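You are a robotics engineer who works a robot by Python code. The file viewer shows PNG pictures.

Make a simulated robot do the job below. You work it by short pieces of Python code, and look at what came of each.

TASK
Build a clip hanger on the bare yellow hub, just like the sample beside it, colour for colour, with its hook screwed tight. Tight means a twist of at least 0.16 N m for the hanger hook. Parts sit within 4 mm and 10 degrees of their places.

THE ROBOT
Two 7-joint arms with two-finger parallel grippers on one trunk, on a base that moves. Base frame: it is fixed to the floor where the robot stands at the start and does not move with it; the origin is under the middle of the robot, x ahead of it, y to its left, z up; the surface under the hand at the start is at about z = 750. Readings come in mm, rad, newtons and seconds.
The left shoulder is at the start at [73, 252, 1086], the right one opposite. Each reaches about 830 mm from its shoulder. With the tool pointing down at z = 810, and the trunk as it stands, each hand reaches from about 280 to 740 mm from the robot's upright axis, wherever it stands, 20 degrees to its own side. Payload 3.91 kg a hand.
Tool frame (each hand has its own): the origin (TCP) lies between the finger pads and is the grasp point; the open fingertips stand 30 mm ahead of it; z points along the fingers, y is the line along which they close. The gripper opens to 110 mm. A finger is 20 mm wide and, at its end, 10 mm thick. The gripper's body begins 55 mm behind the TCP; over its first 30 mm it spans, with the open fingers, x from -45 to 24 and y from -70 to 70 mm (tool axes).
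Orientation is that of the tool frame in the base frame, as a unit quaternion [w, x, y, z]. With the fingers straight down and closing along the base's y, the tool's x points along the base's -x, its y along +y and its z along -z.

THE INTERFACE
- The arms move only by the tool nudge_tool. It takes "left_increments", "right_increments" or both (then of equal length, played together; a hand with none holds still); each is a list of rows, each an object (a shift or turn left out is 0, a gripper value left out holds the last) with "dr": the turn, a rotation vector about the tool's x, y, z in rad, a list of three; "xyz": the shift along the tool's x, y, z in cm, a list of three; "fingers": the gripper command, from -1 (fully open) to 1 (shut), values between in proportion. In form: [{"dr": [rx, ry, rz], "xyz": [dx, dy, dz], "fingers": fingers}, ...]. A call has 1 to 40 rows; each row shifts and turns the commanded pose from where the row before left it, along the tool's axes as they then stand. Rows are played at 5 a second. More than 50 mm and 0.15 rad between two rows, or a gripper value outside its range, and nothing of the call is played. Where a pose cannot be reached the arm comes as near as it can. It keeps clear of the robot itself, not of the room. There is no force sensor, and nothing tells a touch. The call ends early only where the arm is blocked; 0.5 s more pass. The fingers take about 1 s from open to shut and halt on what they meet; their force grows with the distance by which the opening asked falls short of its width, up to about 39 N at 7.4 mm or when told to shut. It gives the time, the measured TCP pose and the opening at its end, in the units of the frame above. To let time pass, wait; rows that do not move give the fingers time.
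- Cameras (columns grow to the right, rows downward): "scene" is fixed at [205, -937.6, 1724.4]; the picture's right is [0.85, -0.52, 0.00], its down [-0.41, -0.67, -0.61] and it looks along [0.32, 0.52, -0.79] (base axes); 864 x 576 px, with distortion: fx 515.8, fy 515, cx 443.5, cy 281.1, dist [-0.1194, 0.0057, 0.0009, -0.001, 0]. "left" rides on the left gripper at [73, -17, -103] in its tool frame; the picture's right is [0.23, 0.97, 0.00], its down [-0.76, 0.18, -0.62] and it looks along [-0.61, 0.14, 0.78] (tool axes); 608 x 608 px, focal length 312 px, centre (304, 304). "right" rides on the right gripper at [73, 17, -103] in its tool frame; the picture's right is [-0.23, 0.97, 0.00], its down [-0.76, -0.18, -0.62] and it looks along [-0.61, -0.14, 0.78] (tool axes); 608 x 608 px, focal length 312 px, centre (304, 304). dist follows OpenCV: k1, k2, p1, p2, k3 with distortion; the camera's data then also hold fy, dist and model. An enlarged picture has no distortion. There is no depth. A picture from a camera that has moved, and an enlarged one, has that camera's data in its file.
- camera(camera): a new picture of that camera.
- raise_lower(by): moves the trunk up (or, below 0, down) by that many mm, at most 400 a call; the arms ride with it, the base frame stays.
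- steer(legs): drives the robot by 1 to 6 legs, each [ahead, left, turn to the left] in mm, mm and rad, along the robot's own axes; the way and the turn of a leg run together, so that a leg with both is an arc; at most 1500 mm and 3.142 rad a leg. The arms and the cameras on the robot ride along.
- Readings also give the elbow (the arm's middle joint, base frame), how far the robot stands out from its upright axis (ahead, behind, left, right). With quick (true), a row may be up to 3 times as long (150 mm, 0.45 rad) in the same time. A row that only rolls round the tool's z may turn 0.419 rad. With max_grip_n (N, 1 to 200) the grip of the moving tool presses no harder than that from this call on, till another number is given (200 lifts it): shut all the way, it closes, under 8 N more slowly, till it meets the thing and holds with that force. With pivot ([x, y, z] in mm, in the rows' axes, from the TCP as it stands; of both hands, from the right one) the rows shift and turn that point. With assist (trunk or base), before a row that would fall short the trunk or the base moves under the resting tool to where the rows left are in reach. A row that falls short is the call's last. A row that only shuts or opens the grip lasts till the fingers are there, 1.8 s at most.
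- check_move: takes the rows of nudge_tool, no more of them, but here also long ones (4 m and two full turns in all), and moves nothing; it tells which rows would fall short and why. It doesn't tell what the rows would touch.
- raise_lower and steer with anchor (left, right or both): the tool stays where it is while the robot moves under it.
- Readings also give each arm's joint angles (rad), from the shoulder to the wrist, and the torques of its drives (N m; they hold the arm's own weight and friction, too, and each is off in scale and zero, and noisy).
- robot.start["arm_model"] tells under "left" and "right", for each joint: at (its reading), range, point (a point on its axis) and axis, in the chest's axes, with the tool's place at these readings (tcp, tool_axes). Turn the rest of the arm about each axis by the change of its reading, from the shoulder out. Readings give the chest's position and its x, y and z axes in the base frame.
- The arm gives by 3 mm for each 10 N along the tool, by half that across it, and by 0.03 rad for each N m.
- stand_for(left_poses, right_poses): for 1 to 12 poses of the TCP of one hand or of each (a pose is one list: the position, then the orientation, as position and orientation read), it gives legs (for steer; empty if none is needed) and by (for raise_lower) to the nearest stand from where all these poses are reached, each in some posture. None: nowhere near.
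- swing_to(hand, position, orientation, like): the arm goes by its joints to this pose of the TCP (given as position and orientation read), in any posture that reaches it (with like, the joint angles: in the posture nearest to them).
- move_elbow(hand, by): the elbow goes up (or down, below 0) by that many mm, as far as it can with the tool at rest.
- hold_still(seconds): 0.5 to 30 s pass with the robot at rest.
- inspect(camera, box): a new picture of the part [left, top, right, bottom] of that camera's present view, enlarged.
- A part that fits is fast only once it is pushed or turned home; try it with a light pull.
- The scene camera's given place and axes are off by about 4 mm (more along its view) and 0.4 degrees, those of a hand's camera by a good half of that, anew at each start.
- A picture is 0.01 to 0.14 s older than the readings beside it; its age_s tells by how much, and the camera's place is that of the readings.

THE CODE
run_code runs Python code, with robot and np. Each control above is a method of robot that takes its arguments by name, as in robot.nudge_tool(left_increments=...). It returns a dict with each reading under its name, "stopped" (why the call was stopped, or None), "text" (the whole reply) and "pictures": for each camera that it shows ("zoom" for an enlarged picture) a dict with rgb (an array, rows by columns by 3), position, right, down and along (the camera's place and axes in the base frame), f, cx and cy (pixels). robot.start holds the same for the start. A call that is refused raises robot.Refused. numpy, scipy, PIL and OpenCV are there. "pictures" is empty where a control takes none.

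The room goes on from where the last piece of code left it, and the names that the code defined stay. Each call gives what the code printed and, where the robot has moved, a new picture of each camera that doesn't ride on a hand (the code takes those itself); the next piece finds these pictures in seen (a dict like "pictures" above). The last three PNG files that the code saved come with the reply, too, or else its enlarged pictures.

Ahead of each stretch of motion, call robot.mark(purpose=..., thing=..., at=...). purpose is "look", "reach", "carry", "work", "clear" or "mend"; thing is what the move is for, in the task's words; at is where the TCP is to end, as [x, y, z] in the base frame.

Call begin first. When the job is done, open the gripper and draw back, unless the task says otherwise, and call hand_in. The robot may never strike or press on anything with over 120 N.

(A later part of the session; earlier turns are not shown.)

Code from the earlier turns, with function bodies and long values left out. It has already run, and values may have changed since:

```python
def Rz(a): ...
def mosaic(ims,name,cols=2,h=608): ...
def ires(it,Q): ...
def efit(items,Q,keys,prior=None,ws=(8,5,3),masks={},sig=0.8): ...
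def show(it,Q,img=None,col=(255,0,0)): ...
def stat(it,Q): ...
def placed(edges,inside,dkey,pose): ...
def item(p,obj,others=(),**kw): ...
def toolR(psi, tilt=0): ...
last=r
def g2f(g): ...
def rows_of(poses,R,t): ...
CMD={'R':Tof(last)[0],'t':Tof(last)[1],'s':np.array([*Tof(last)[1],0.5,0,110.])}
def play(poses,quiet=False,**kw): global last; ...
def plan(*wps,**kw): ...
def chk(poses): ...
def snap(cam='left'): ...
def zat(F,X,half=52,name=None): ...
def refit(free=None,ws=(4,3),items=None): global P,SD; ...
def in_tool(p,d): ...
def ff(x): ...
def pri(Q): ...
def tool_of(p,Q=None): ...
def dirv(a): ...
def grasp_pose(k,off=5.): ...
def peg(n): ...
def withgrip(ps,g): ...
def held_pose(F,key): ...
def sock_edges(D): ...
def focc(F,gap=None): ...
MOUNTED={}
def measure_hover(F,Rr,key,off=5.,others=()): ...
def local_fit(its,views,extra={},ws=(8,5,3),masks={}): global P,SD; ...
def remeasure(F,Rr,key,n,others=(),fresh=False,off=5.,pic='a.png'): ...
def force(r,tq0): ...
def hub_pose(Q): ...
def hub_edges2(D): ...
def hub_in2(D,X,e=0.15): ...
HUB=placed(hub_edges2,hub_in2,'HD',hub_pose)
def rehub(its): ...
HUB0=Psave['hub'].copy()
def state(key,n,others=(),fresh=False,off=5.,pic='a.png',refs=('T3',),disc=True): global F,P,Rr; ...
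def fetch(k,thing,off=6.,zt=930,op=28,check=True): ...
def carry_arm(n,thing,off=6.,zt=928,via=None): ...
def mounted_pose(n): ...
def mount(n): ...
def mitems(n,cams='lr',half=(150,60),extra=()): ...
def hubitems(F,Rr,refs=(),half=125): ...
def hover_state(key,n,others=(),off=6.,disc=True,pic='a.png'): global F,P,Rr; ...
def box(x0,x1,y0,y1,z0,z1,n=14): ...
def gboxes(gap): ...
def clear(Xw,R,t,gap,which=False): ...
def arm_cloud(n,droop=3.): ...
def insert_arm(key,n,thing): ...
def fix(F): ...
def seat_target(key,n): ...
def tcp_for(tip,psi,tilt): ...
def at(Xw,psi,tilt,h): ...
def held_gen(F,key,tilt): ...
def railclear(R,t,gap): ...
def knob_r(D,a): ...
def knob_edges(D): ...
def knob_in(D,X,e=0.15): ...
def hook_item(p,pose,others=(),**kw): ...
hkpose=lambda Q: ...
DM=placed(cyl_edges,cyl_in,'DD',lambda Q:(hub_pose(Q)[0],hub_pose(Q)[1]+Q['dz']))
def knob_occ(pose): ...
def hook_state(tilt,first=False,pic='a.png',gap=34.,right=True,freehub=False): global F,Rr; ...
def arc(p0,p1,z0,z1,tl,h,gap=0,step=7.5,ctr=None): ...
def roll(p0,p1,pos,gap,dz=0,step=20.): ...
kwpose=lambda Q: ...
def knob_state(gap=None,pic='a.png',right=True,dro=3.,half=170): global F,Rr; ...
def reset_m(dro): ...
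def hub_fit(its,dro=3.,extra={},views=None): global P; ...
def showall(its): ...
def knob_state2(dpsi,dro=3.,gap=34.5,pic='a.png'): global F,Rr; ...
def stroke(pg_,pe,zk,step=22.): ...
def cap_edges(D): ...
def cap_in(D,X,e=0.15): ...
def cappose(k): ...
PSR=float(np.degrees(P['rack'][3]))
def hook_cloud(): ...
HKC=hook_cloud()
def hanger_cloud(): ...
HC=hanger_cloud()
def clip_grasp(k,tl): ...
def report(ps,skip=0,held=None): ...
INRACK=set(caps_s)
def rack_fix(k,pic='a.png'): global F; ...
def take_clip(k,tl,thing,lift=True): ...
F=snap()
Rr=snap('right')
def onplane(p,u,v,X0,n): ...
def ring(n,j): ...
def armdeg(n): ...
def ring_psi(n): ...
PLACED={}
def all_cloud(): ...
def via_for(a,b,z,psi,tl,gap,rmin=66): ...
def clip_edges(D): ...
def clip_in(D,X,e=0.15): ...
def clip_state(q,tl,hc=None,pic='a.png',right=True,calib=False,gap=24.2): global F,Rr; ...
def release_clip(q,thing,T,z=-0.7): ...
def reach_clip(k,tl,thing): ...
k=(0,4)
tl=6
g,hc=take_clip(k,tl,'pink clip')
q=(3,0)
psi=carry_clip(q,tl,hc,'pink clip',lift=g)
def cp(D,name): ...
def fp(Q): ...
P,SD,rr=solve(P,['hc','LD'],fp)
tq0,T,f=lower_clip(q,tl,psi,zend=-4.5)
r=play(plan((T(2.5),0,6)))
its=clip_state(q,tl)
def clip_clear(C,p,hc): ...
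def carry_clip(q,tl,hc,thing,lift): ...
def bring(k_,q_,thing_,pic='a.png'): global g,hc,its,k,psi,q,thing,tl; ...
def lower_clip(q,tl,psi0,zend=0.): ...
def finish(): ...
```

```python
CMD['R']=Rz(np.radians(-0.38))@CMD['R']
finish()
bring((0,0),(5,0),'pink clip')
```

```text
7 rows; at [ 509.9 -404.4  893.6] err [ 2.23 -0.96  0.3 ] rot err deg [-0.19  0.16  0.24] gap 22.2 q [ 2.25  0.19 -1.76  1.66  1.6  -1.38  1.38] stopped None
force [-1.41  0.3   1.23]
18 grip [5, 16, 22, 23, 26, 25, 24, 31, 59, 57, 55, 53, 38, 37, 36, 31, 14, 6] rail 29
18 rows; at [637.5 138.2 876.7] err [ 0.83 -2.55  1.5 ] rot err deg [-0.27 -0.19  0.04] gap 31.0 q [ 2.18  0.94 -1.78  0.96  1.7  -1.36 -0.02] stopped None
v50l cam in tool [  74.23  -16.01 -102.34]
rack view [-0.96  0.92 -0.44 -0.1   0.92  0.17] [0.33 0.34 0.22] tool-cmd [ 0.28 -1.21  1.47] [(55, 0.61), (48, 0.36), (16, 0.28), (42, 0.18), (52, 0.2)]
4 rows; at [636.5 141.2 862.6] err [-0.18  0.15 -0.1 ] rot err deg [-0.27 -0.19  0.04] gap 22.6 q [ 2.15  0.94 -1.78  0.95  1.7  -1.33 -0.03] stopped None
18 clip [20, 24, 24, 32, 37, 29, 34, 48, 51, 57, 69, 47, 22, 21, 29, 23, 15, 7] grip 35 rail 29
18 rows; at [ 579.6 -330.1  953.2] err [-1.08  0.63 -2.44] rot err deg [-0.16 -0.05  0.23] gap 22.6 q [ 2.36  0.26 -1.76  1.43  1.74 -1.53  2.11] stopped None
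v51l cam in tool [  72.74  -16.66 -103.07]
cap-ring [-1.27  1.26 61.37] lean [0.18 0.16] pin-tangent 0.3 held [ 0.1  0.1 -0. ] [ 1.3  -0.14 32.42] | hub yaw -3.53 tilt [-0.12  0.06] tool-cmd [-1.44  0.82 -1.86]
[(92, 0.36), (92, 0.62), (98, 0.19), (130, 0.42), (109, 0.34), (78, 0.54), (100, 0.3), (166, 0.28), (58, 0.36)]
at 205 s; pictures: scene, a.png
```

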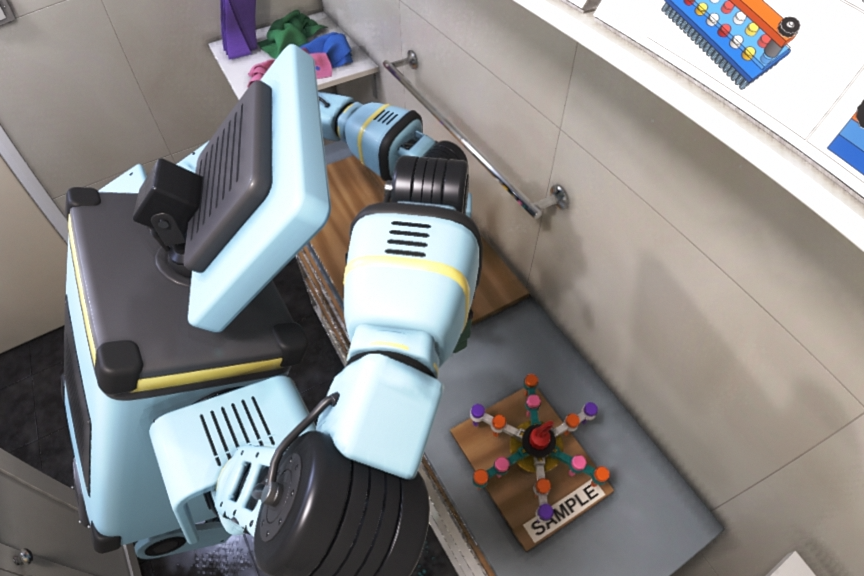

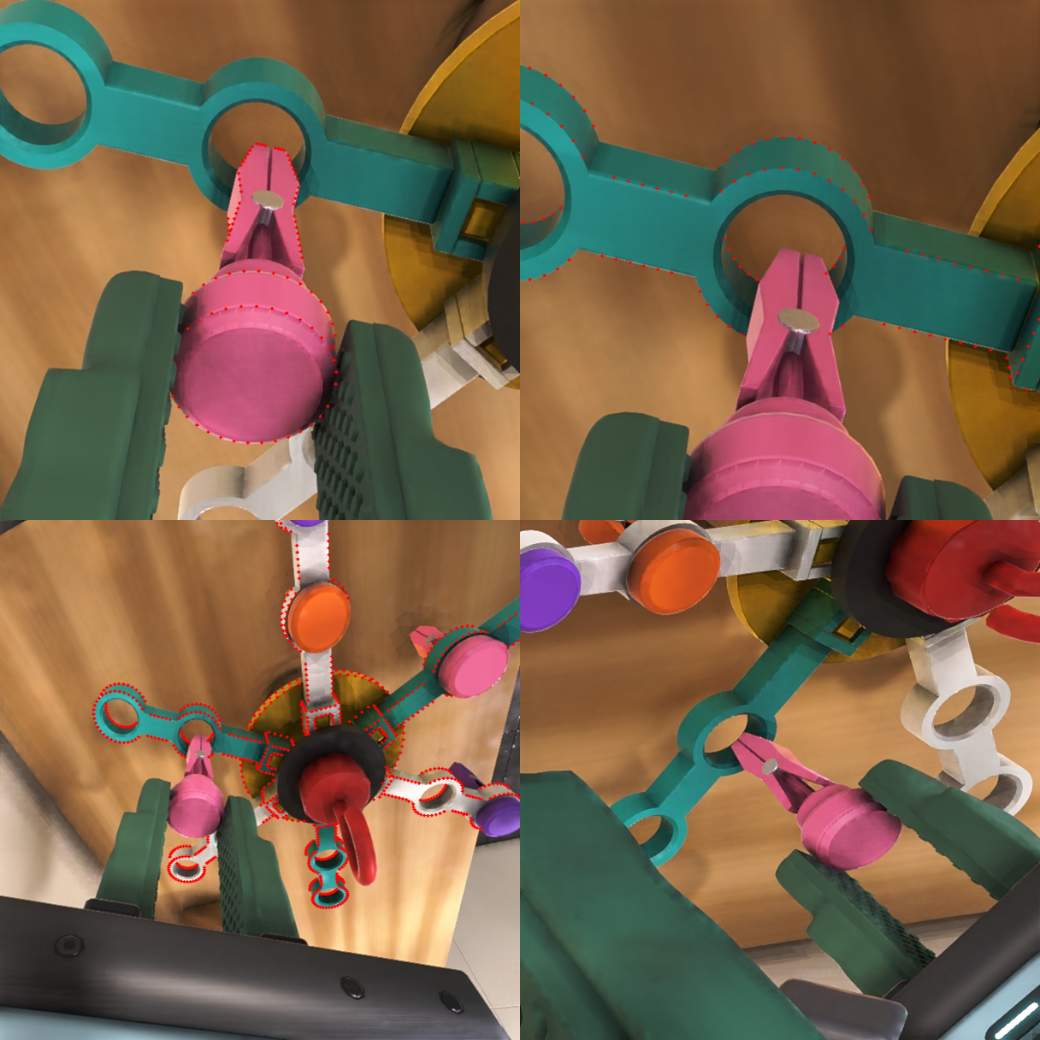

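```python
finish()
bring((0,2),(3,1),'orange clip',pic='b.png')
finish()
bring((1,5),(5,1),'orange clip')
```

```text
7 rows; at [ 582.5 -328.9  895.4] err [2.02 2.34 3.8 ] rot err deg [-0.16 -0.05  0.23] gap 22.6 q [ 2.27  0.26 -1.82  1.44  1.67 -1.44  2.13] stopped None
force [-1.03  0.84  0.89]
13 grip [5, 16, 22, 24, 26, 52, 68, 53, 49, 38, 32, 15, 6] rail 27
13 rows; at [635.2  57.2 877.2] err [0.63 0.41 2.  ] rot err deg [-0.16 -0.07  0.05] gap 31.5 q [ 2.22  0.93 -1.83  1.22  1.67 -1.34  0.25] stopped None
v52l cam in tool [  74.94  -16.52 -102.16]
rack view [-3.84 -1.14 -0.9  -0.69  0.78  0.22] [0.25 0.4  0.17] tool-cmd [-0.22  0.55  1.9 ] [(54, 0.61), (52, 0.38), (0, None), (50, 0.39), (30, 0.29), (17, 0.11)]
4 rows; at [636.3  57.6 862.7] err [ 1.72  0.51 -0.  ] rot err deg [-0.16 -0.07  0.16] gap 22.3 q [ 2.19  0.92 -1.82  1.2   1.66 -1.31  0.25] stopped None
17 clip [20, 24, 24, 35, 56, 76, 96, 65, 32, 20, 34, 22, 23, 17, 19, 15, 7] grip 36 rail 27
17 rows; at [ 413.6 -335.   956.1] err [1.3  0.18 0.11] rot err deg [-0.25  0.07  0.31] gap 22.2 q [ 2.4   0.48 -1.67  2.13  1.76 -1.38  0.5 ] stopped None
v53l cam in tool [  73.36  -19.17 -102.16]
cap-ring [-1.48  3.86 64.27] lean [0.03 0.26] pin-tangent -12.1 held [ -0.07  -0.04 -11.45] [ 3.33 -0.16 32.27] | hub yaw -2.51 tilt [ 0.02 -0.18] tool-cmd [-0.12  0.51  0.42]
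[(98, 0.36), (69, 0.8), (83, 0.36), (71, 0.39), (134, 0.46), (139, 0.36), (65, 0.39), (98, 0.53), (58, 0.33)]
10 rows; at [ 415.  -338.8  890.7] err [ 1.36 -0.18 -0.65] rot err deg [-0.15  0.19  0.02] gap 22.2 q [ 2.31  0.45 -1.79  2.14  1.59 -1.28  0.76] stopped None
force [ 0.25  1.31 -1.03]
13 grip [4, 16, 20, 26, 25, 23, 21, 24, 56, 42, 32, 14, 6] rail 16
13 rows; at [676.5 -70.6 873.6] err [ 4.22 -0.42 -2.29] rot err deg [-0.04  0.3   0.04] gap 30.9 q [ 2.23  0.74 -1.85  1.33  1.57 -1.18  0.57] stopped None
v54l cam in tool [  74.49  -16.57 -103.9 ]
rack view [ 0.55  2.11 -0.58 -0.56  0.24  1.23] [0.37 0.4  0.23] tool-cmd [ 3.58 -0.25 -2.09] [(55, 0.6), (49, 0.43), (55, 0.29)]
4 rows; at [670.9 -70.  863.8] err [-1.38 -0.12  0.41] rot err deg [-0.05  0.18  0.04] gap 22.0 q [ 2.21  0.76 -1.85  1.35  1.55 -1.16  0.59] stopped None
14 clip [18, 22, 22, 30, 63, 88, 57, 30, 23, 29, 29, 23, 15, 7] grip 26 rail 12
14 rows; at [ 612.5 -357.8  957.2] err [-2.09 -2.22  0.49] rot err deg [-0.24 -0.01  0.11] gap 21.8 q [ 2.37  0.08 -1.82  1.22  1.67 -1.58  2.08] stopped None
v55l cam in tool [  71.11  -15.54 -102.54]
cap-ring [-2.5  -1.1  64.28] lean [-0.16 -0.38] pin-tangent 1.1 held [ 0.12 -0.48  1.81] [ 2.83 -0.46 33.96] | hub yaw -1.74 tilt [-0.12  0.02] tool-cmd [-2.42 -0.61  1.26]
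[(92, 0.53), (71, 0.6), (92, 0.25), (113, 0.44), (72, 0.32), (58, 0.35), (99, 0.34), (145, 0.3), (53, 0.37)]
at 226 s; pictures: scene, b.png, a.png
```

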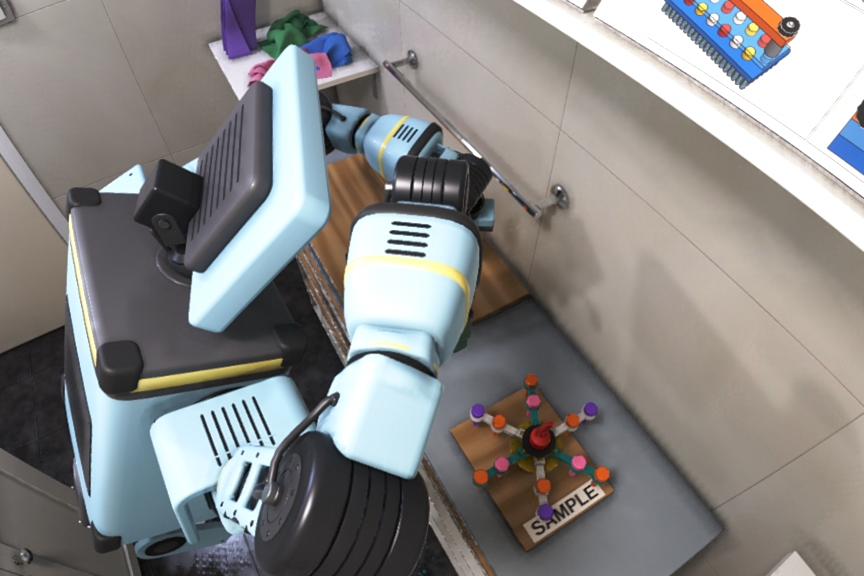

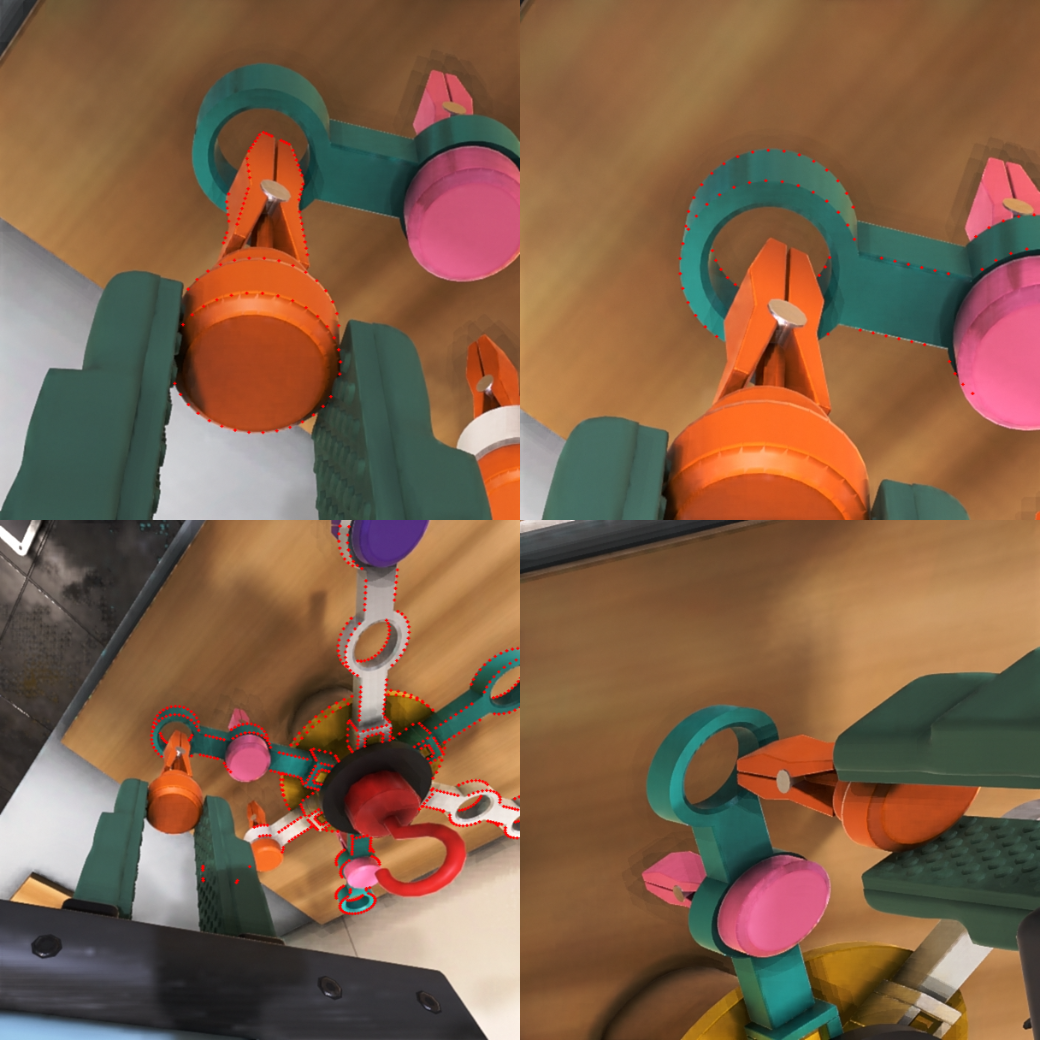

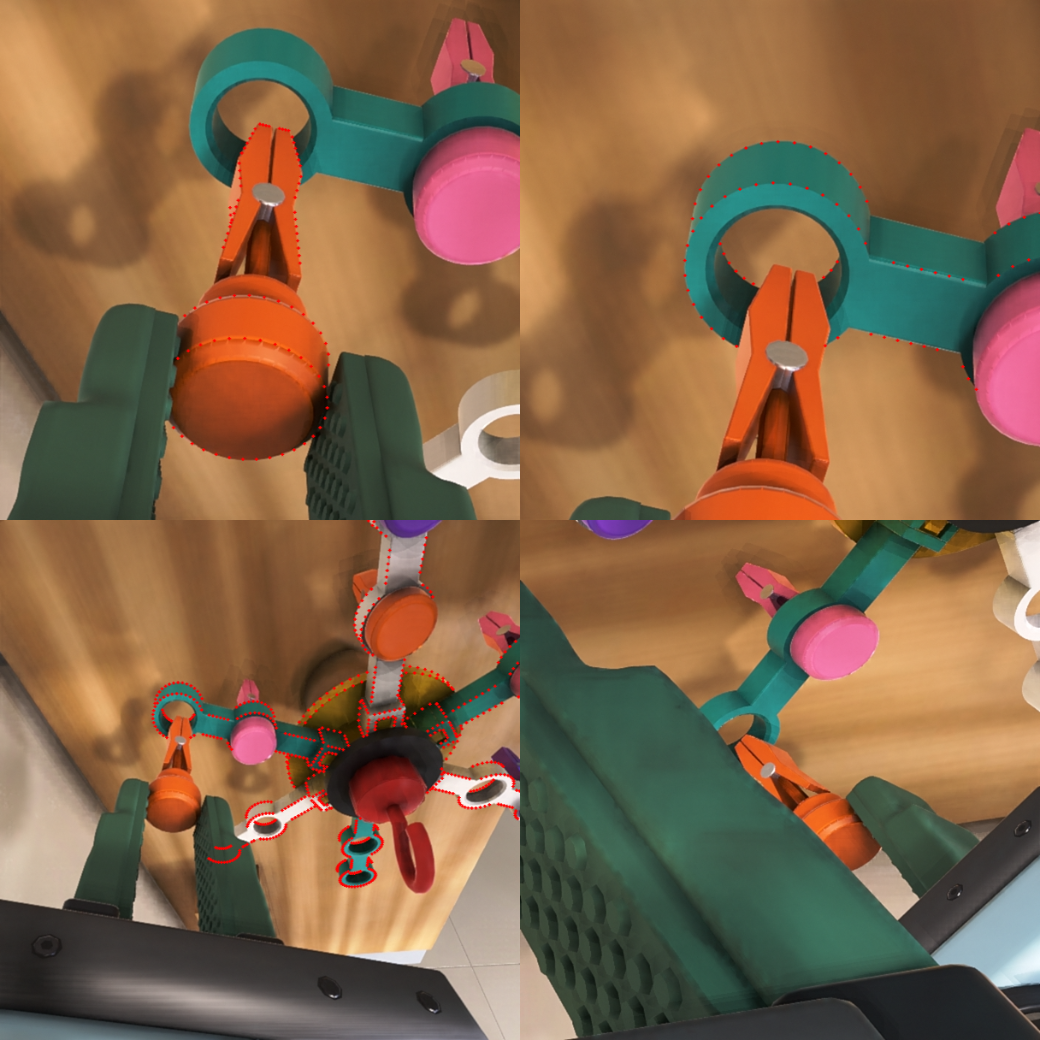

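```python
def carry_clip(q,tl,hc,thing,lift):
    global HC
    HC=hanger_cloud()
    psi=ring_psi(q[0]); hov=at(ring(*q)+[0,0,63],psi,tl,hc); s=CMD['s']; zt=hov[2]+16
    w=[((*(lift+[0,0,57]),s[3],tl,0),0,24),((*(lift+[-12,0,92]),s[3],tl,0),30,42)]
    vi=via_for(lift,hov,zt,psi,tl,0,rmin=70)
    if not vi:
        m=lift+(hov-lift)*.55; vi=[((min(m[0],618),m[1],zt,s[3]+.6*(psi-s[3]),tl,0),40,42)]
    ps=plan(*w,*vi,((hov[0],hov[1],zt,psi,tl,0),16,42),((*hov,psi,tl,0),0,10))
    C=all_cloud(); cc=[clip_clear(C,p,hc) for p in ps]; gc=[clear(C,toolR(p[3],p[4]),p[:3],24) for p in ps]; rc=min(railclear(toolR(p[3],p[4]),p[:3],24) for p in ps)
    print(len(ps),'clip',[round(x) for x in cc],'grip',round(min(gc[1:])),'rail',round(rc))
    assert min(cc[:-1])>8 and min(gc[1:])>6 and rc>11
    rr=robot.check_move(left_increments=rows_of(ps,CMD['R'],CMD['t'])[0]); assert rr['text'].startswith('every'),rr['text']
    robot.mark(purpose='carry',thing=thing,at=[float(x) for x in hov-[0,0,63]])
    r=play(ps); assert 19<r['left_finger_gap']<25.5 and not r['stopped']; return psi
finish()
bring((1,4),(0,0),'orange clip',pic='b.png')
finish()
bring((1,3),(0,1),'purple clip')
```

```text
7 rows; at [ 615.6 -354.5  895.2] err [0.94 0.63 2.32] rot err deg [-0.24 -0.01  0.11] gap 21.8 q [ 2.29  0.07 -1.89  1.23  1.62 -1.48  2.11] stopped None
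force [-1.13 -0.39 -2.18]
12 grip [5, 15, 26, 23, 22, 31, 61, 59, 38, 31, 14, 6] rail 16
12 rows; at [674.7 -27.4 874.6] err [ 1.37  0.8  -1.29] rot err deg [0.14 0.05 0.41] gap 30.9 q [ 2.22  0.81 -1.86  1.3   1.58 -1.16  0.48] stopped None
v56l cam in tool [  73.81  -16.76 -101.2 ]
rack view [-0.01  2.25 -0.37  0.69  0.5  -0.27] [0.38 0.41 0.23] tool-cmd [ 0.72  1.96 -2.56] [(54, 0.5), (55, 0.5), (38, 0.14)]
4 rows; at [673.6 -28.3 866.6] err [ 0.26 -0.4   3.21] rot err deg [ 0.13 -0.06  0.41] gap 22.2 q [ 2.21  0.81 -1.86  1.31  1.57 -1.15  0.49] stopped None
14 clip [18, 22, 22, 33, 61, 87, 107, 82, 57, 34, 24, 23, 16, 9] grip 27 rail 16
14 rows; at [ 584.9 -247.8  957.8] err [-0.16 -0.43  1.59] rot err deg [0.08 0.15 0.05] gap 22.2 q [ 2.33  0.64 -1.73  1.66  1.78 -1.28 -0.1 ] stopped None
v57l cam in tool [  73.39  -17.07 -101.48]
cap-ring [-0.92 -2.07 61.75] lean [-0.36 -0.71] pin-tangent 24.6 held [ 0.85  0.26 24.6 ] [ 3.96 -0.39 36.14] | hub yaw -1.73 tilt [0.06 0.01] tool-cmd [-1.05 -1.3   1.41]
[(95, 1.49), (85, 0.96), (160, 0.26), (77, 0.5), (46, 0.55), (58, 0.57), (67, 0.42), (65, 0.66), (57, 0.42)]
Traceback (most recent call last):
  File "code84", line 19, in <module>
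    finish()
    ~~~~~~^^
  File "code81", line 12, in finish
    assert np.hypot(*d[:2])<5.5 and abs(np.degrees(P['hc'][2]))<16 and np.degrees(np.hypot(*Rw[:2,2]))<2.5 and stat(its[0],P)[2]<1 and stat(its[1],P)[2]<1
           ^^^^^^^^^^^^^^^^^^^^^^^^^^^^^^^^^^^^^^^^^^^^^^^^^^^^^^^^^^^^^^^^^^^^^^^^^^^^^^^^^^^^^^^^^^^^^^^^^^^^^^^^^^^^^^^^^^^^^^^^^^^^^^^^^^^^^^^^^^^^^^^
AssertionError
at 236 s; pictures: scene, b.png
```

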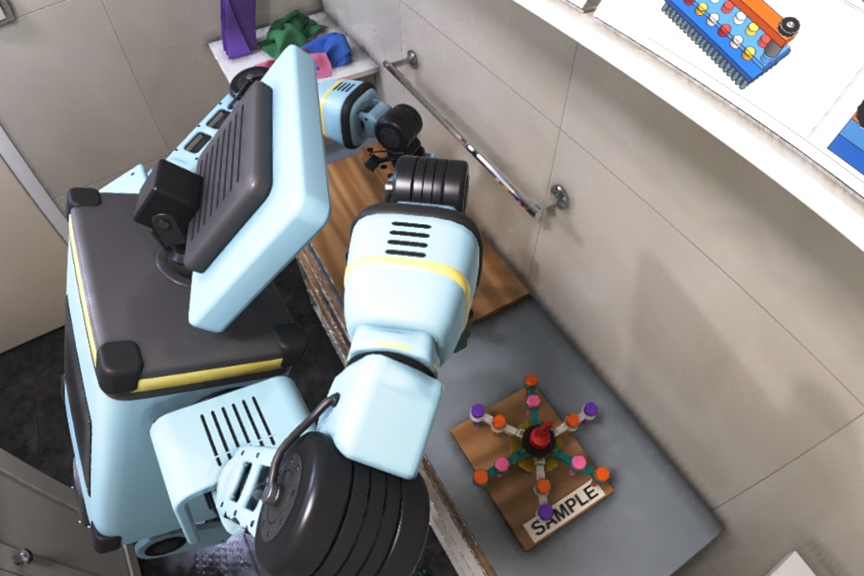

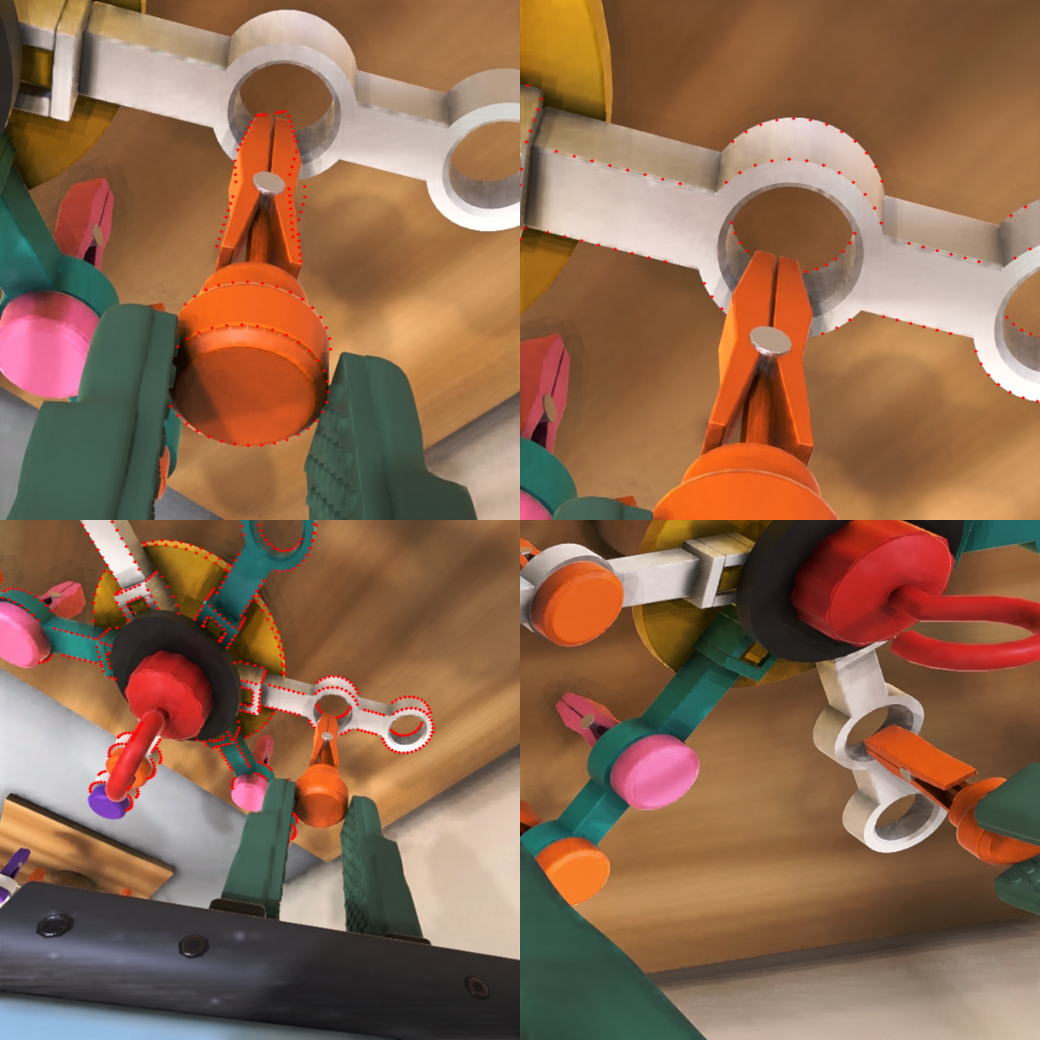

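```python
_clip_state=clip_state
def prefit(q,tl,hc):
    global P,F
    F=snap(); P['hc']=np.r_[0,0,0,hc]; pose=held_gen(F,'hc',tl); FO=focc(F,24.2)
    z1=zat(F,pose(P)[1]-[0,0,22],80)
    ic=item(z1,placed(cap_edges,cap_in,'CD',pose),[FO],ws=3,sg=1.5)
    P,_=efit([ic],P,['hc'],lambda Q:(Q['hc'][3:]-hc)/np.array([2,.7,2]),ws=(12,8,5,3),masks={'hc':[0,0,0,1,1,1]})
    il=item(z1,placed(clip_edges,clip_in,'LD',pose),[FO],ws=2,sg=1.5); best=None
    for yaw in (0,11,-11,22,-22):
        Q=dict(P); Q['hc']=P['hc'].copy(); Q['hc'][2]=np.radians(yaw); h0=Q['hc'].copy()
        Q,_=efit([il],Q,['hc'],lambda Q:(Q['hc']-h0)/np.array([.03,.05,.1,1,.5,1]),ws=(6,4,3))
        rr=ires(il,Q); sc=(np.log1p((rr/1.5)**2).sum()+2*(il['vis'].sum()-len(rr)))/il['vis'].sum()
        if best is None or sc<best[0]: best=(sc,Q)
    P=best[1]; print('prefit',round(best[0],2),np.degrees(P['hc'][:3]),P['hc'][3:])
def clip_state(q,tl,hc=None,pic='a.png',right=False,gap=24.2):
    global F,Rr
    if hc is not None: prefit(q,tl,hc)
    else: F=snap()
    n,j=q; Rr=snap('right'); Rr['vid']='vr'; P['vr']=np.zeros(6)
    pose=held_gen(F,'hc',tl); CL=placed(clip_edges,clip_in,'LD',pose); FO=focc(F,gap); KO=knob_occ(kwpose)
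    po=[(lambda Q,c=ring(*p_):(lambda Y: clip_in(Q['LD'],Y-c))) for p_ in PLACED]
    oth=[FO,CL[1],KO,DM[1]]+po; b=pose(P)[1]; rg=ring(*q)
    z1=zat(F,b-[0,0,22],80); z2=zat(F,rg,62); zw=zat(F,(rg+HUB0[:3])/2,230); zr=zat(Rr,b-[0,0,30],62)
    its=[item(z1,CL,[FO],ws=.7,sg=1.5),item(z2,MOUNTED[n],oth,ws=3,sg=1.3)]
    its+=[item(zw,MOUNTED[m],oth+[HUB[1]],ws=1.3,sg=1.6) for m in range(6)]+[item(zw,HUB,oth+[m[1] for m in MOUNTED.values()],ws=1.3,sg=1.2)]
    ex={'hc':(P['hc'].copy(),np.array([.03,.08,.1,2,.7,1.5])),'hub':(P['hub'].copy(),np.array([.3,.3,.2,.05])),'ht':(np.zeros(2),np.array([.01,.01]))}
    local_fit(its,[F['vid']],ex,ws=(12,8,5,3.5))
    Rw,tw=pose(P); rg=ring(*q); np.set_printoptions(precision=2)
    print('cap-ring',tw-rg,'lean',np.degrees(Rw[:2,2]),'pin-tangent %.1f'%((np.degrees(np.arctan2(Rw[1,0],Rw[0,0]))-armdeg(n))%180-90),'held',np.degrees(P['hc'][:3]),P['hc'][3:],'| hub',P['hub'][:3]-HUB0[:3],'yaw %.2f'%np.degrees(P['hub'][3]-HUB0[3]),'tilt',np.degrees(P['ht']),'tool-cmd',tool_of(F)[1]-CMD['t'])
    print([stat(i,P)[::2] for i in its])
    if pic: mosaic([show(its[0],P),show(its[1],P),showall(its[2:9]),zr['rgb']],pic,cols=2,h=520)
    return its
its=clip_state(q,tl,hc)
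```

```text
v58l cam in tool [  73.39  -17.07 -101.48]
prefit 0.25 [-0.35 -0.13 -0.2 ] [ 3.66 -0.53 36.52]
cap-ring [-0.93 -2.42 61.59] lean [0.35 0.32] pin-tangent -0.7 held [-0.34 -0.16 -0.64] [ 3.71 -0.56 36.38] | hub [-0.01  0.03 -0.26] yaw -1.73 tilt [0.05 0.01] tool-cmd [-1.   -1.24  1.38]
[(91, 0.33), (85, 0.92), (161, 0.28), (76, 0.56), (46, 0.52), (58, 0.6), (72, 0.47), (64, 0.64), (57, 0.41)]
at 236 s; pictures: a.png
```

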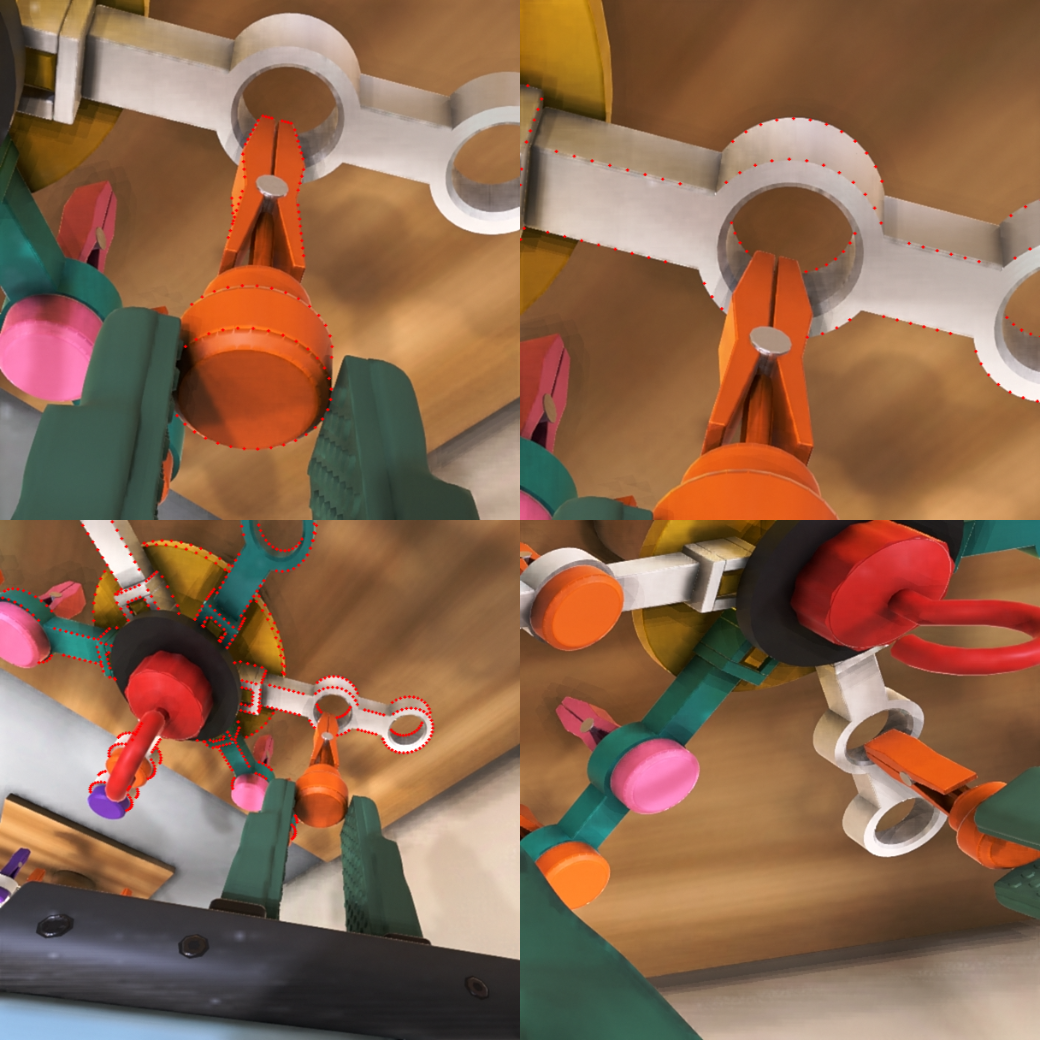

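```python
def take_clip(k,tl,thing):
    g,c=clip_grasp(k,tl); g=g+0.3*toolR(PSR,tl)[:,1]; dz=tool_of(F)[1][2]-CMD['t'][2]; fix(F)
    g=g-[0,0,0.5+0.35*max(0,-dz)]
    r=play(withgrip(plan(((*(g+[0,0,8]),PSR,tl,31),2,5),((*g,PSR,tl,31),0,5)),0))
    assert 19<r['left_finger_gap']<25.5 and not r['stopped']
    INRACK.discard(k)
    return g,toolR(PSR,tl).T@(c-g)
def finish():
    Rw,tw=held_gen(F,'hc',tl)(P); d=tw-ring(*q)
    assert np.hypot(*d[:2])<5.5 and abs(np.degrees(P['hc'][2]))<16 and np.degrees(np.hypot(*Rw[:2,2]))<2.5 and stat(its[0],P)[2]<.8 and stat(its[1],P)[2]<1.3
    tq0,T,f=lower_clip(q,tl,psi,zend=-0.8)
    assert abs(last['left_position'][2]-CMD['t'][2])<4.8 and f[2]>-12
    release_clip(q,thing,T,z=-0.8)
finish()
bring((1,3),(0,1),'purple clip')
```

```text
7 rows; at [ 585.7 -246.1  897.6] err [0.79 0.1  2.41] rot err deg [0.07 0.16 0.15] gap 22.2 q [ 2.24  0.64 -1.77  1.67  1.7  -1.18 -0.1 ] stopped None
force [-0.25  0.88 -0.5 ]
12 grip [7, 16, 20, 35, 52, 79, 77, 51, 36, 31, 14, 6] rail 16
12 rows; at [673.8  12.8 876.5] err [-0.58 -0.98  0.61] rot err deg [-0.09 -0.06  0.38] gap 31.0 q [ 2.21  0.86 -1.84  1.24  1.61 -1.17  0.36] stopped None
v59l cam in tool [  73.43  -15.53 -103.62]
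rack view [ 0.5   2.05 -1.65 -0.05  0.65  0.43] [0.37 0.41 0.23] tool-cmd [-0.7   0.32  1.38] [(54, 0.46), (44, 0.42), (55, 0.43)]
4 rows; at [676.6  12.8 862.6] err [ 2.21 -1.28 -0.29] rot err deg [-0.19  0.07  0.25] gap 22.2 q [ 2.19  0.84 -1.86  1.22  1.61 -1.13  0.36] stopped None
14 clip [18, 22, 22, 33, 63, 91, 120, 105, 84, 53, 27, 23, 16, 9] grip 27 rail 16
14 rows; at [ 623.6 -229.6  954.8] err [ 1.09 -1.56 -1.08] rot err deg [-0.31 -0.01  0.23] gap 22.2 q [ 2.3   0.61 -1.72  1.48  1.8  -1.29 -0.25] stopped None
v60l cam in tool [  73.99  -15.4  -102.59]
prefit 0.23 [ 0.31 -0.19  0.25] [ 5.01 -0.17 31.81]
cap-ring [ 1.44  0.16 63.07] lean [-0.32  0.26] pin-tangent -0.5 held [ 0.29 -0.21 -0.09] [ 5.04 -0.18 31.76] | hub [ 0.02  0.05 -0.27] yaw -1.21 tilt [0.08 0.27] tool-cmd [ 1.59 -0.08 -1.29]
[(92, 0.4), (73, 0.83), (143, 0.3), (59, 0.31), (36, 0.48), (11, 0.44), (71, 0.46), (107, 0.65), (33, 0.51)]
at 246 s; pictures: scene, a.png
```

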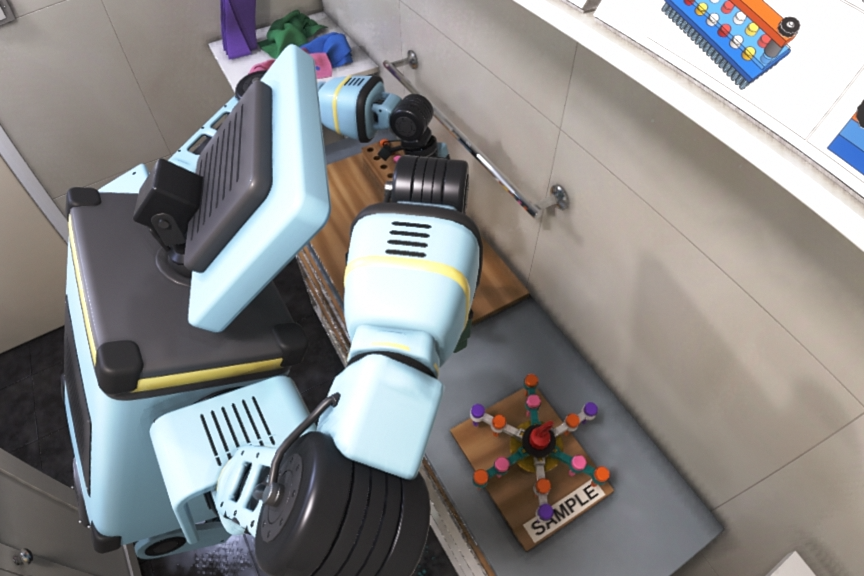

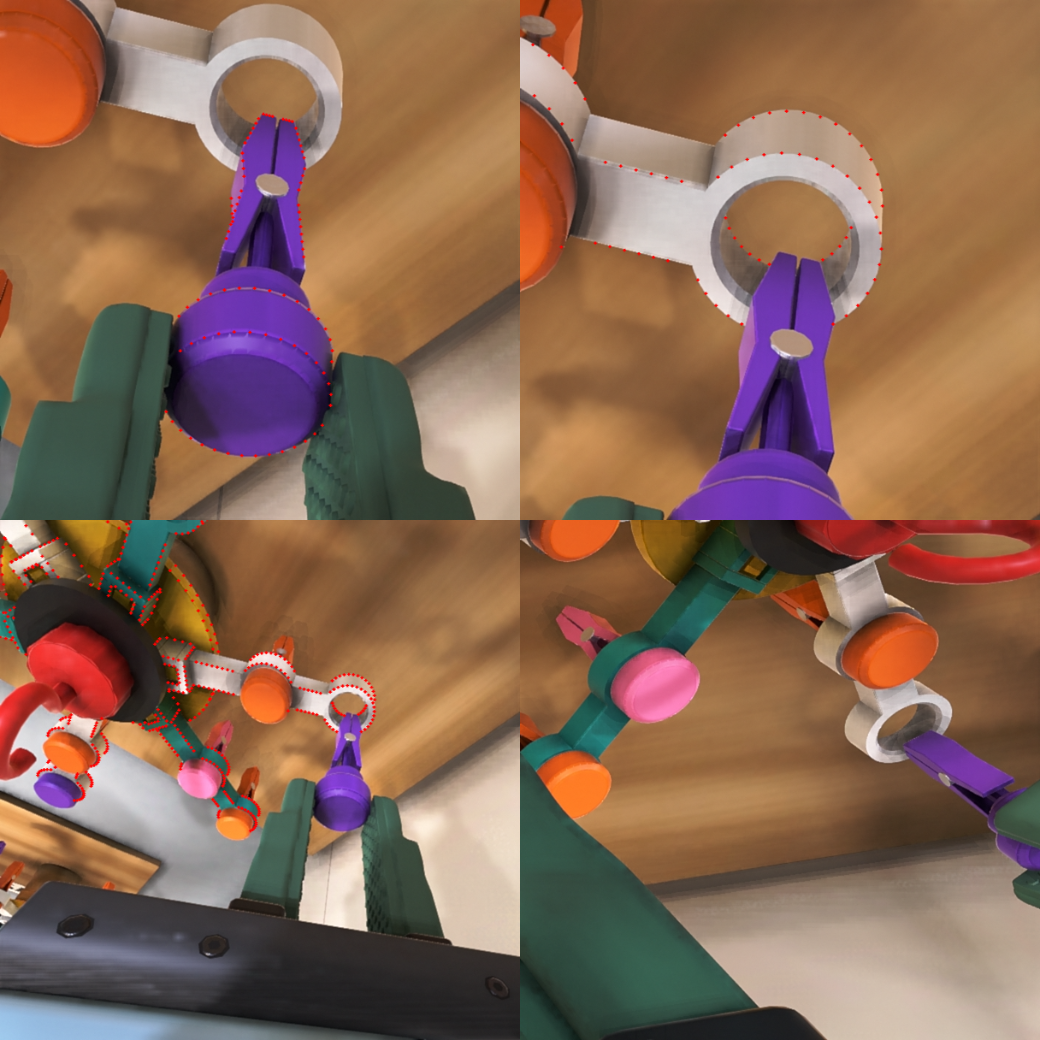

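```python
finish()
bring((1,2),(1,0),'pink clip',pic='b.png')
finish()
bring((1,1),(2,0),'orange clip')
```

```text
7 rows; at [ 623.  -230.3  891.9] err [ 0.35 -1.91  1.17] rot err deg [-0.31 -0.01  0.23] gap 22.2 q [ 2.21  0.61 -1.76  1.5   1.73 -1.19 -0.24] stopped None
force [-2.12  1.59  1.11]
12 grip [4, 16, 20, 41, 73, 107, 82, 53, 36, 32, 14, 6] rail 16
12 rows; at [674.3  54.7 875.9] err [-1.13 -1.06  0.01] rot err deg [0.07 0.05 0.06] gap 31.3 q [ 2.21  0.88 -1.85  1.15  1.65 -1.16  0.24] stopped None
v61l cam in tool [  73.34  -16.86 -102.61]
rack view [ 1.36  1.   -1.29  0.16  0.28  0.53] [0.38 0.42 0.25] tool-cmd [-0.98 -1.04 -0.4 ] [(55, 0.79), (41, 0.33), (55, 0.42)]
4 rows; at [675.7  55.8 861.6] err [ 0.26 -0.26 -1.15] rot err deg [ 0.02 -0.06  0.4 ] gap 22.6 q [ 2.18  0.88 -1.84  1.14  1.64 -1.14  0.24] stopped None
14 clip [18, 22, 22, 28, 63, 100, 137, 99, 63, 32, 23, 23, 16, 9] grip 25 rail 16
14 rows; at [ 518.3 -209.9  957.8] err [ 0.32 -0.09  2.12] rot err deg [-0.1   0.17  0.38] gap 22.6 q [ 2.47  0.76 -1.83  2.04  1.55 -1.36  1.23] stopped None
v62l cam in tool [  72.51  -15.28 -101.42]
prefit 0.31 [-0.16 -0.24 -2.88] [ 4.11 -0.32 31.1 ]
cap-ring [-0.17  2.54 66.58] lean [-0.21  0.18] pin-tangent -0.4 held [-0.02 -0.22 -0.74] [ 3.99 -0.3  31.28] | hub [ 0.09 -0.04 -0.29] yaw -1.32 tilt [-0.1   0.15] tool-cmd [0.53 2.52 1.85]
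[(91, 0.41), (91, 0.88), (63, 0.37), (160, 0.27), (76, 0.36), (49, 0.47), (54, 0.44), (57, 0.93), (58, 0.41)]
7 rows; at [ 518.8 -212.1  892.6] err [ 0.12 -2.21  2.45] rot err deg [-0.22 -0.06  0.36] gap 22.6 q [ 2.35  0.74 -1.9   2.05  1.4  -1.26  1.29] stopped None
force [-2.41 -1.29 -3.09]
12 grip [4, 15, 20, 32, 63, 100, 100, 64, 40, 32, 15, 6] rail 16
12 rows; at [677.   94.6 876.6] err [ 0.52 -3.14  0.71] rot err deg [-0.05 -0.06  0.04] gap 31.4 q [ 2.18  0.89 -1.82  1.03  1.68 -1.17  0.1 ] stopped None
v63l cam in tool [  74.34  -14.67 -103.87]
rack view [-0.07 -1.9   0.26 -0.91 -0.17  0.87] [0.44 0.42 0.31] tool-cmd [-0.21 -1.83  0.97] [(55, 0.74), (47, 0.37)]
4 rows; at [676.4  97.7 863.5] err [-0.09 -0.34  0.61] rot err deg [-0.05 -0.06  0.04] gap 22.1 q [ 2.18  0.89 -1.86  1.02  1.71 -1.13  0.09] stopped None
16 clip [18, 22, 22, 32, 69, 107, 147, 123, 84, 47, 23, 24, 28, 23, 16, 9] grip 27 rail 16
16 rows; at [ 451.8 -251.1  953.8] err [-0.91 -1.83 -2.  ] rot err deg [ 0.1   0.11 -0.11] gap 22.0 q [ 2.52  0.53 -1.85  2.1   1.69 -1.56  2.51] stopped None
v64l cam in tool [  74.27  -17.36 -102.19]
prefit 0.22 [-0.    0.07 13.65] [ 3.48 -0.13 32.86]
cap-ring [-1.86 -1.54 61.51] lean [ 0.06 -0.12] pin-tangent 14.7 held [ 0.02  0.06 14.08] [ 3.52 -0.14 32.82] | hub [ 0.1  -0.15 -0.31] yaw -1.88 tilt [-0.21 -0.05] tool-cmd [-1.52 -1.46 -2.09]
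[(90, 0.41), (75, 0.94), (43, 0.54), (57, 0.41), (135, 0.26), (63, 0.6), (53, 0.34), (56, 0.51), (56, 0.43)]
at 266 s; pictures: scene, b.png, a.png
```

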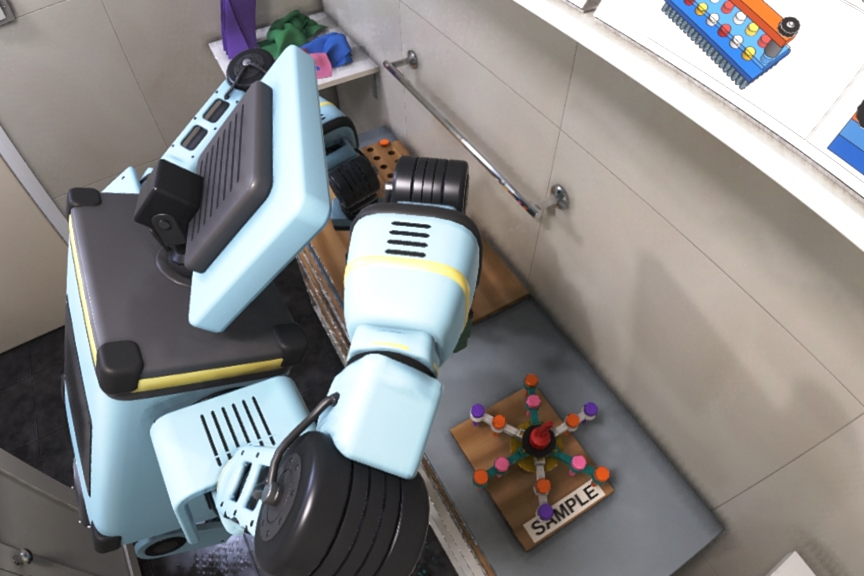

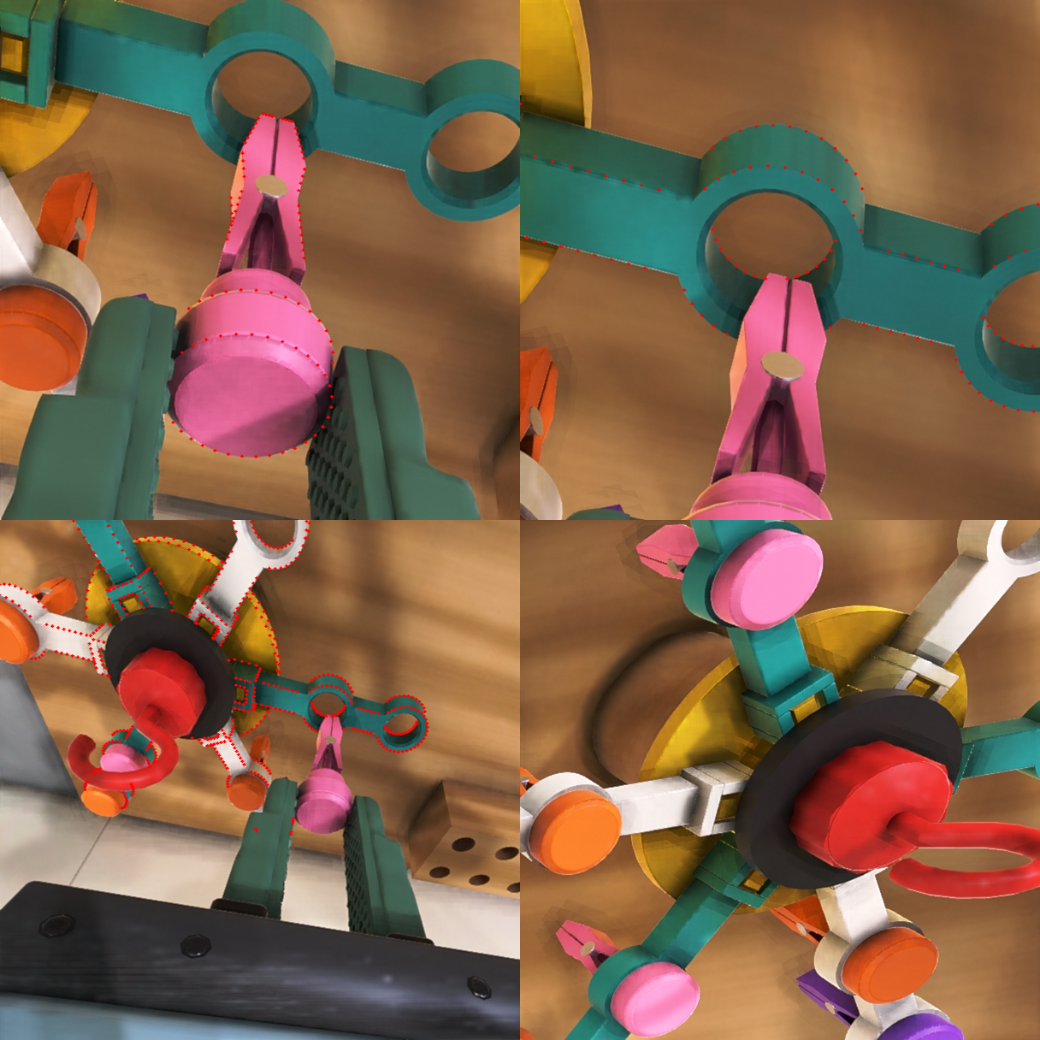

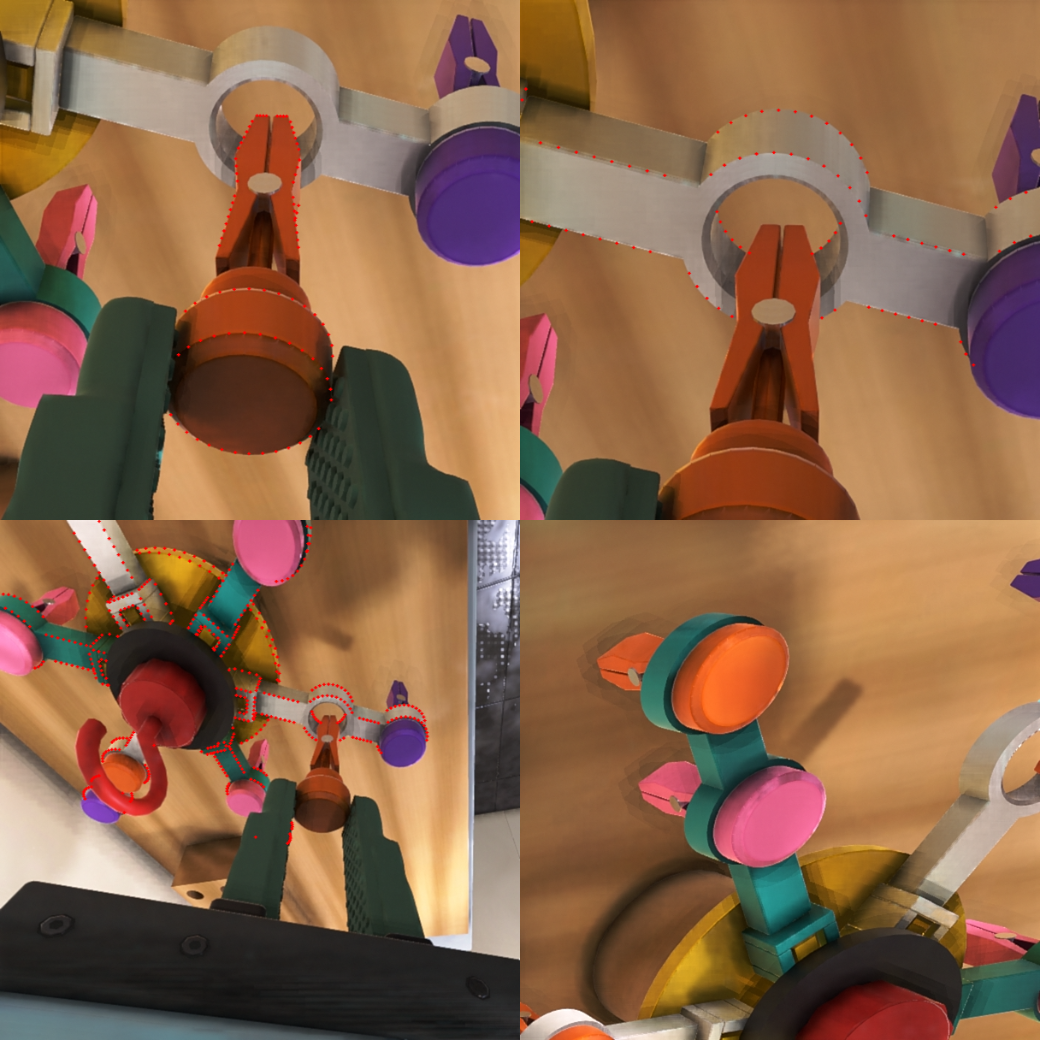

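```python
finish()
bring((1,0),(1,1),'orange clip')
```

```text
11 rows; at [ 456.1 -246.6  892.3] err [4.04 1.64 0.89] rot err deg [ 0.2  -0.26  0.36] gap 22.0 q [ 2.41  0.55 -1.93  2.16  1.49 -1.45  2.33] stopped None
force [-2.03 -0.11 -4.1 ]
15 grip [4, 16, 21, 17, 23, 40, 74, 110, 130, 93, 60, 39, 31, 14, 6] rail 18
15 rows; at [679.5 141.2 877. ] err [1.96 1.48 1.11] rot err deg [-0.39  0.19 -0.  ] gap 31.1 q [ 2.22  0.86 -1.92  0.84  1.83 -1.16 -0.09] stopped None
v65l cam in tool [  73.71  -17.9  -102.55]
rack view [-0.43 -0.76 -0.93 -0.   -0.41  0.61] [0.43 0.43 0.43] tool-cmd [1.67 0.56 0.32] [(54, 0.81)]
4 rows; at [678.4 139.5 863.3] err [ 0.86 -0.52  0.41] rot err deg [-0.29  0.3   0.13] gap 22.3 q [ 2.19  0.87 -1.91  0.85  1.82 -1.14 -0.08] stopped None
14 clip [320, 320, 324, 314, 274, 233, 191, 150, 109, 69, 33, 23, 16, 9] grip 55 rail 18
14 rows; at [ 521.4 -165.8  957.2] err [0.39 2.19 1.84] rot err deg [ 0.1  -0.06  0.38] gap 22.3 q [ 2.52  0.87 -1.9   2.05  1.57 -1.32  1.11] stopped None
v66l cam in tool [  73.69  -15.79 -102.49]
prefit 0.3 [ 0.52 -0.27  0.41] [ 4.66 -0.12 32.48]
cap-ring [-5.04  3.45 65.02] lean [-0.46 -0.61] pin-tangent 2.4 held [ 0.54 -0.24  0.38] [ 4.61 -0.13 32.59] | hub [ 0.14 -0.13 -0.34] yaw -3.72 tilt [0.01 0.15] tool-cmd [-0.53  2.9   2.22]
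[(91, 0.48), (68, 0.63), (92, 0.48), (130, 0.34), (64, 0.45), (40, 0.29), (15, 0.28), (46, 0.8), (33, 0.45)]
at 277 s; pictures: scene, a.png
```

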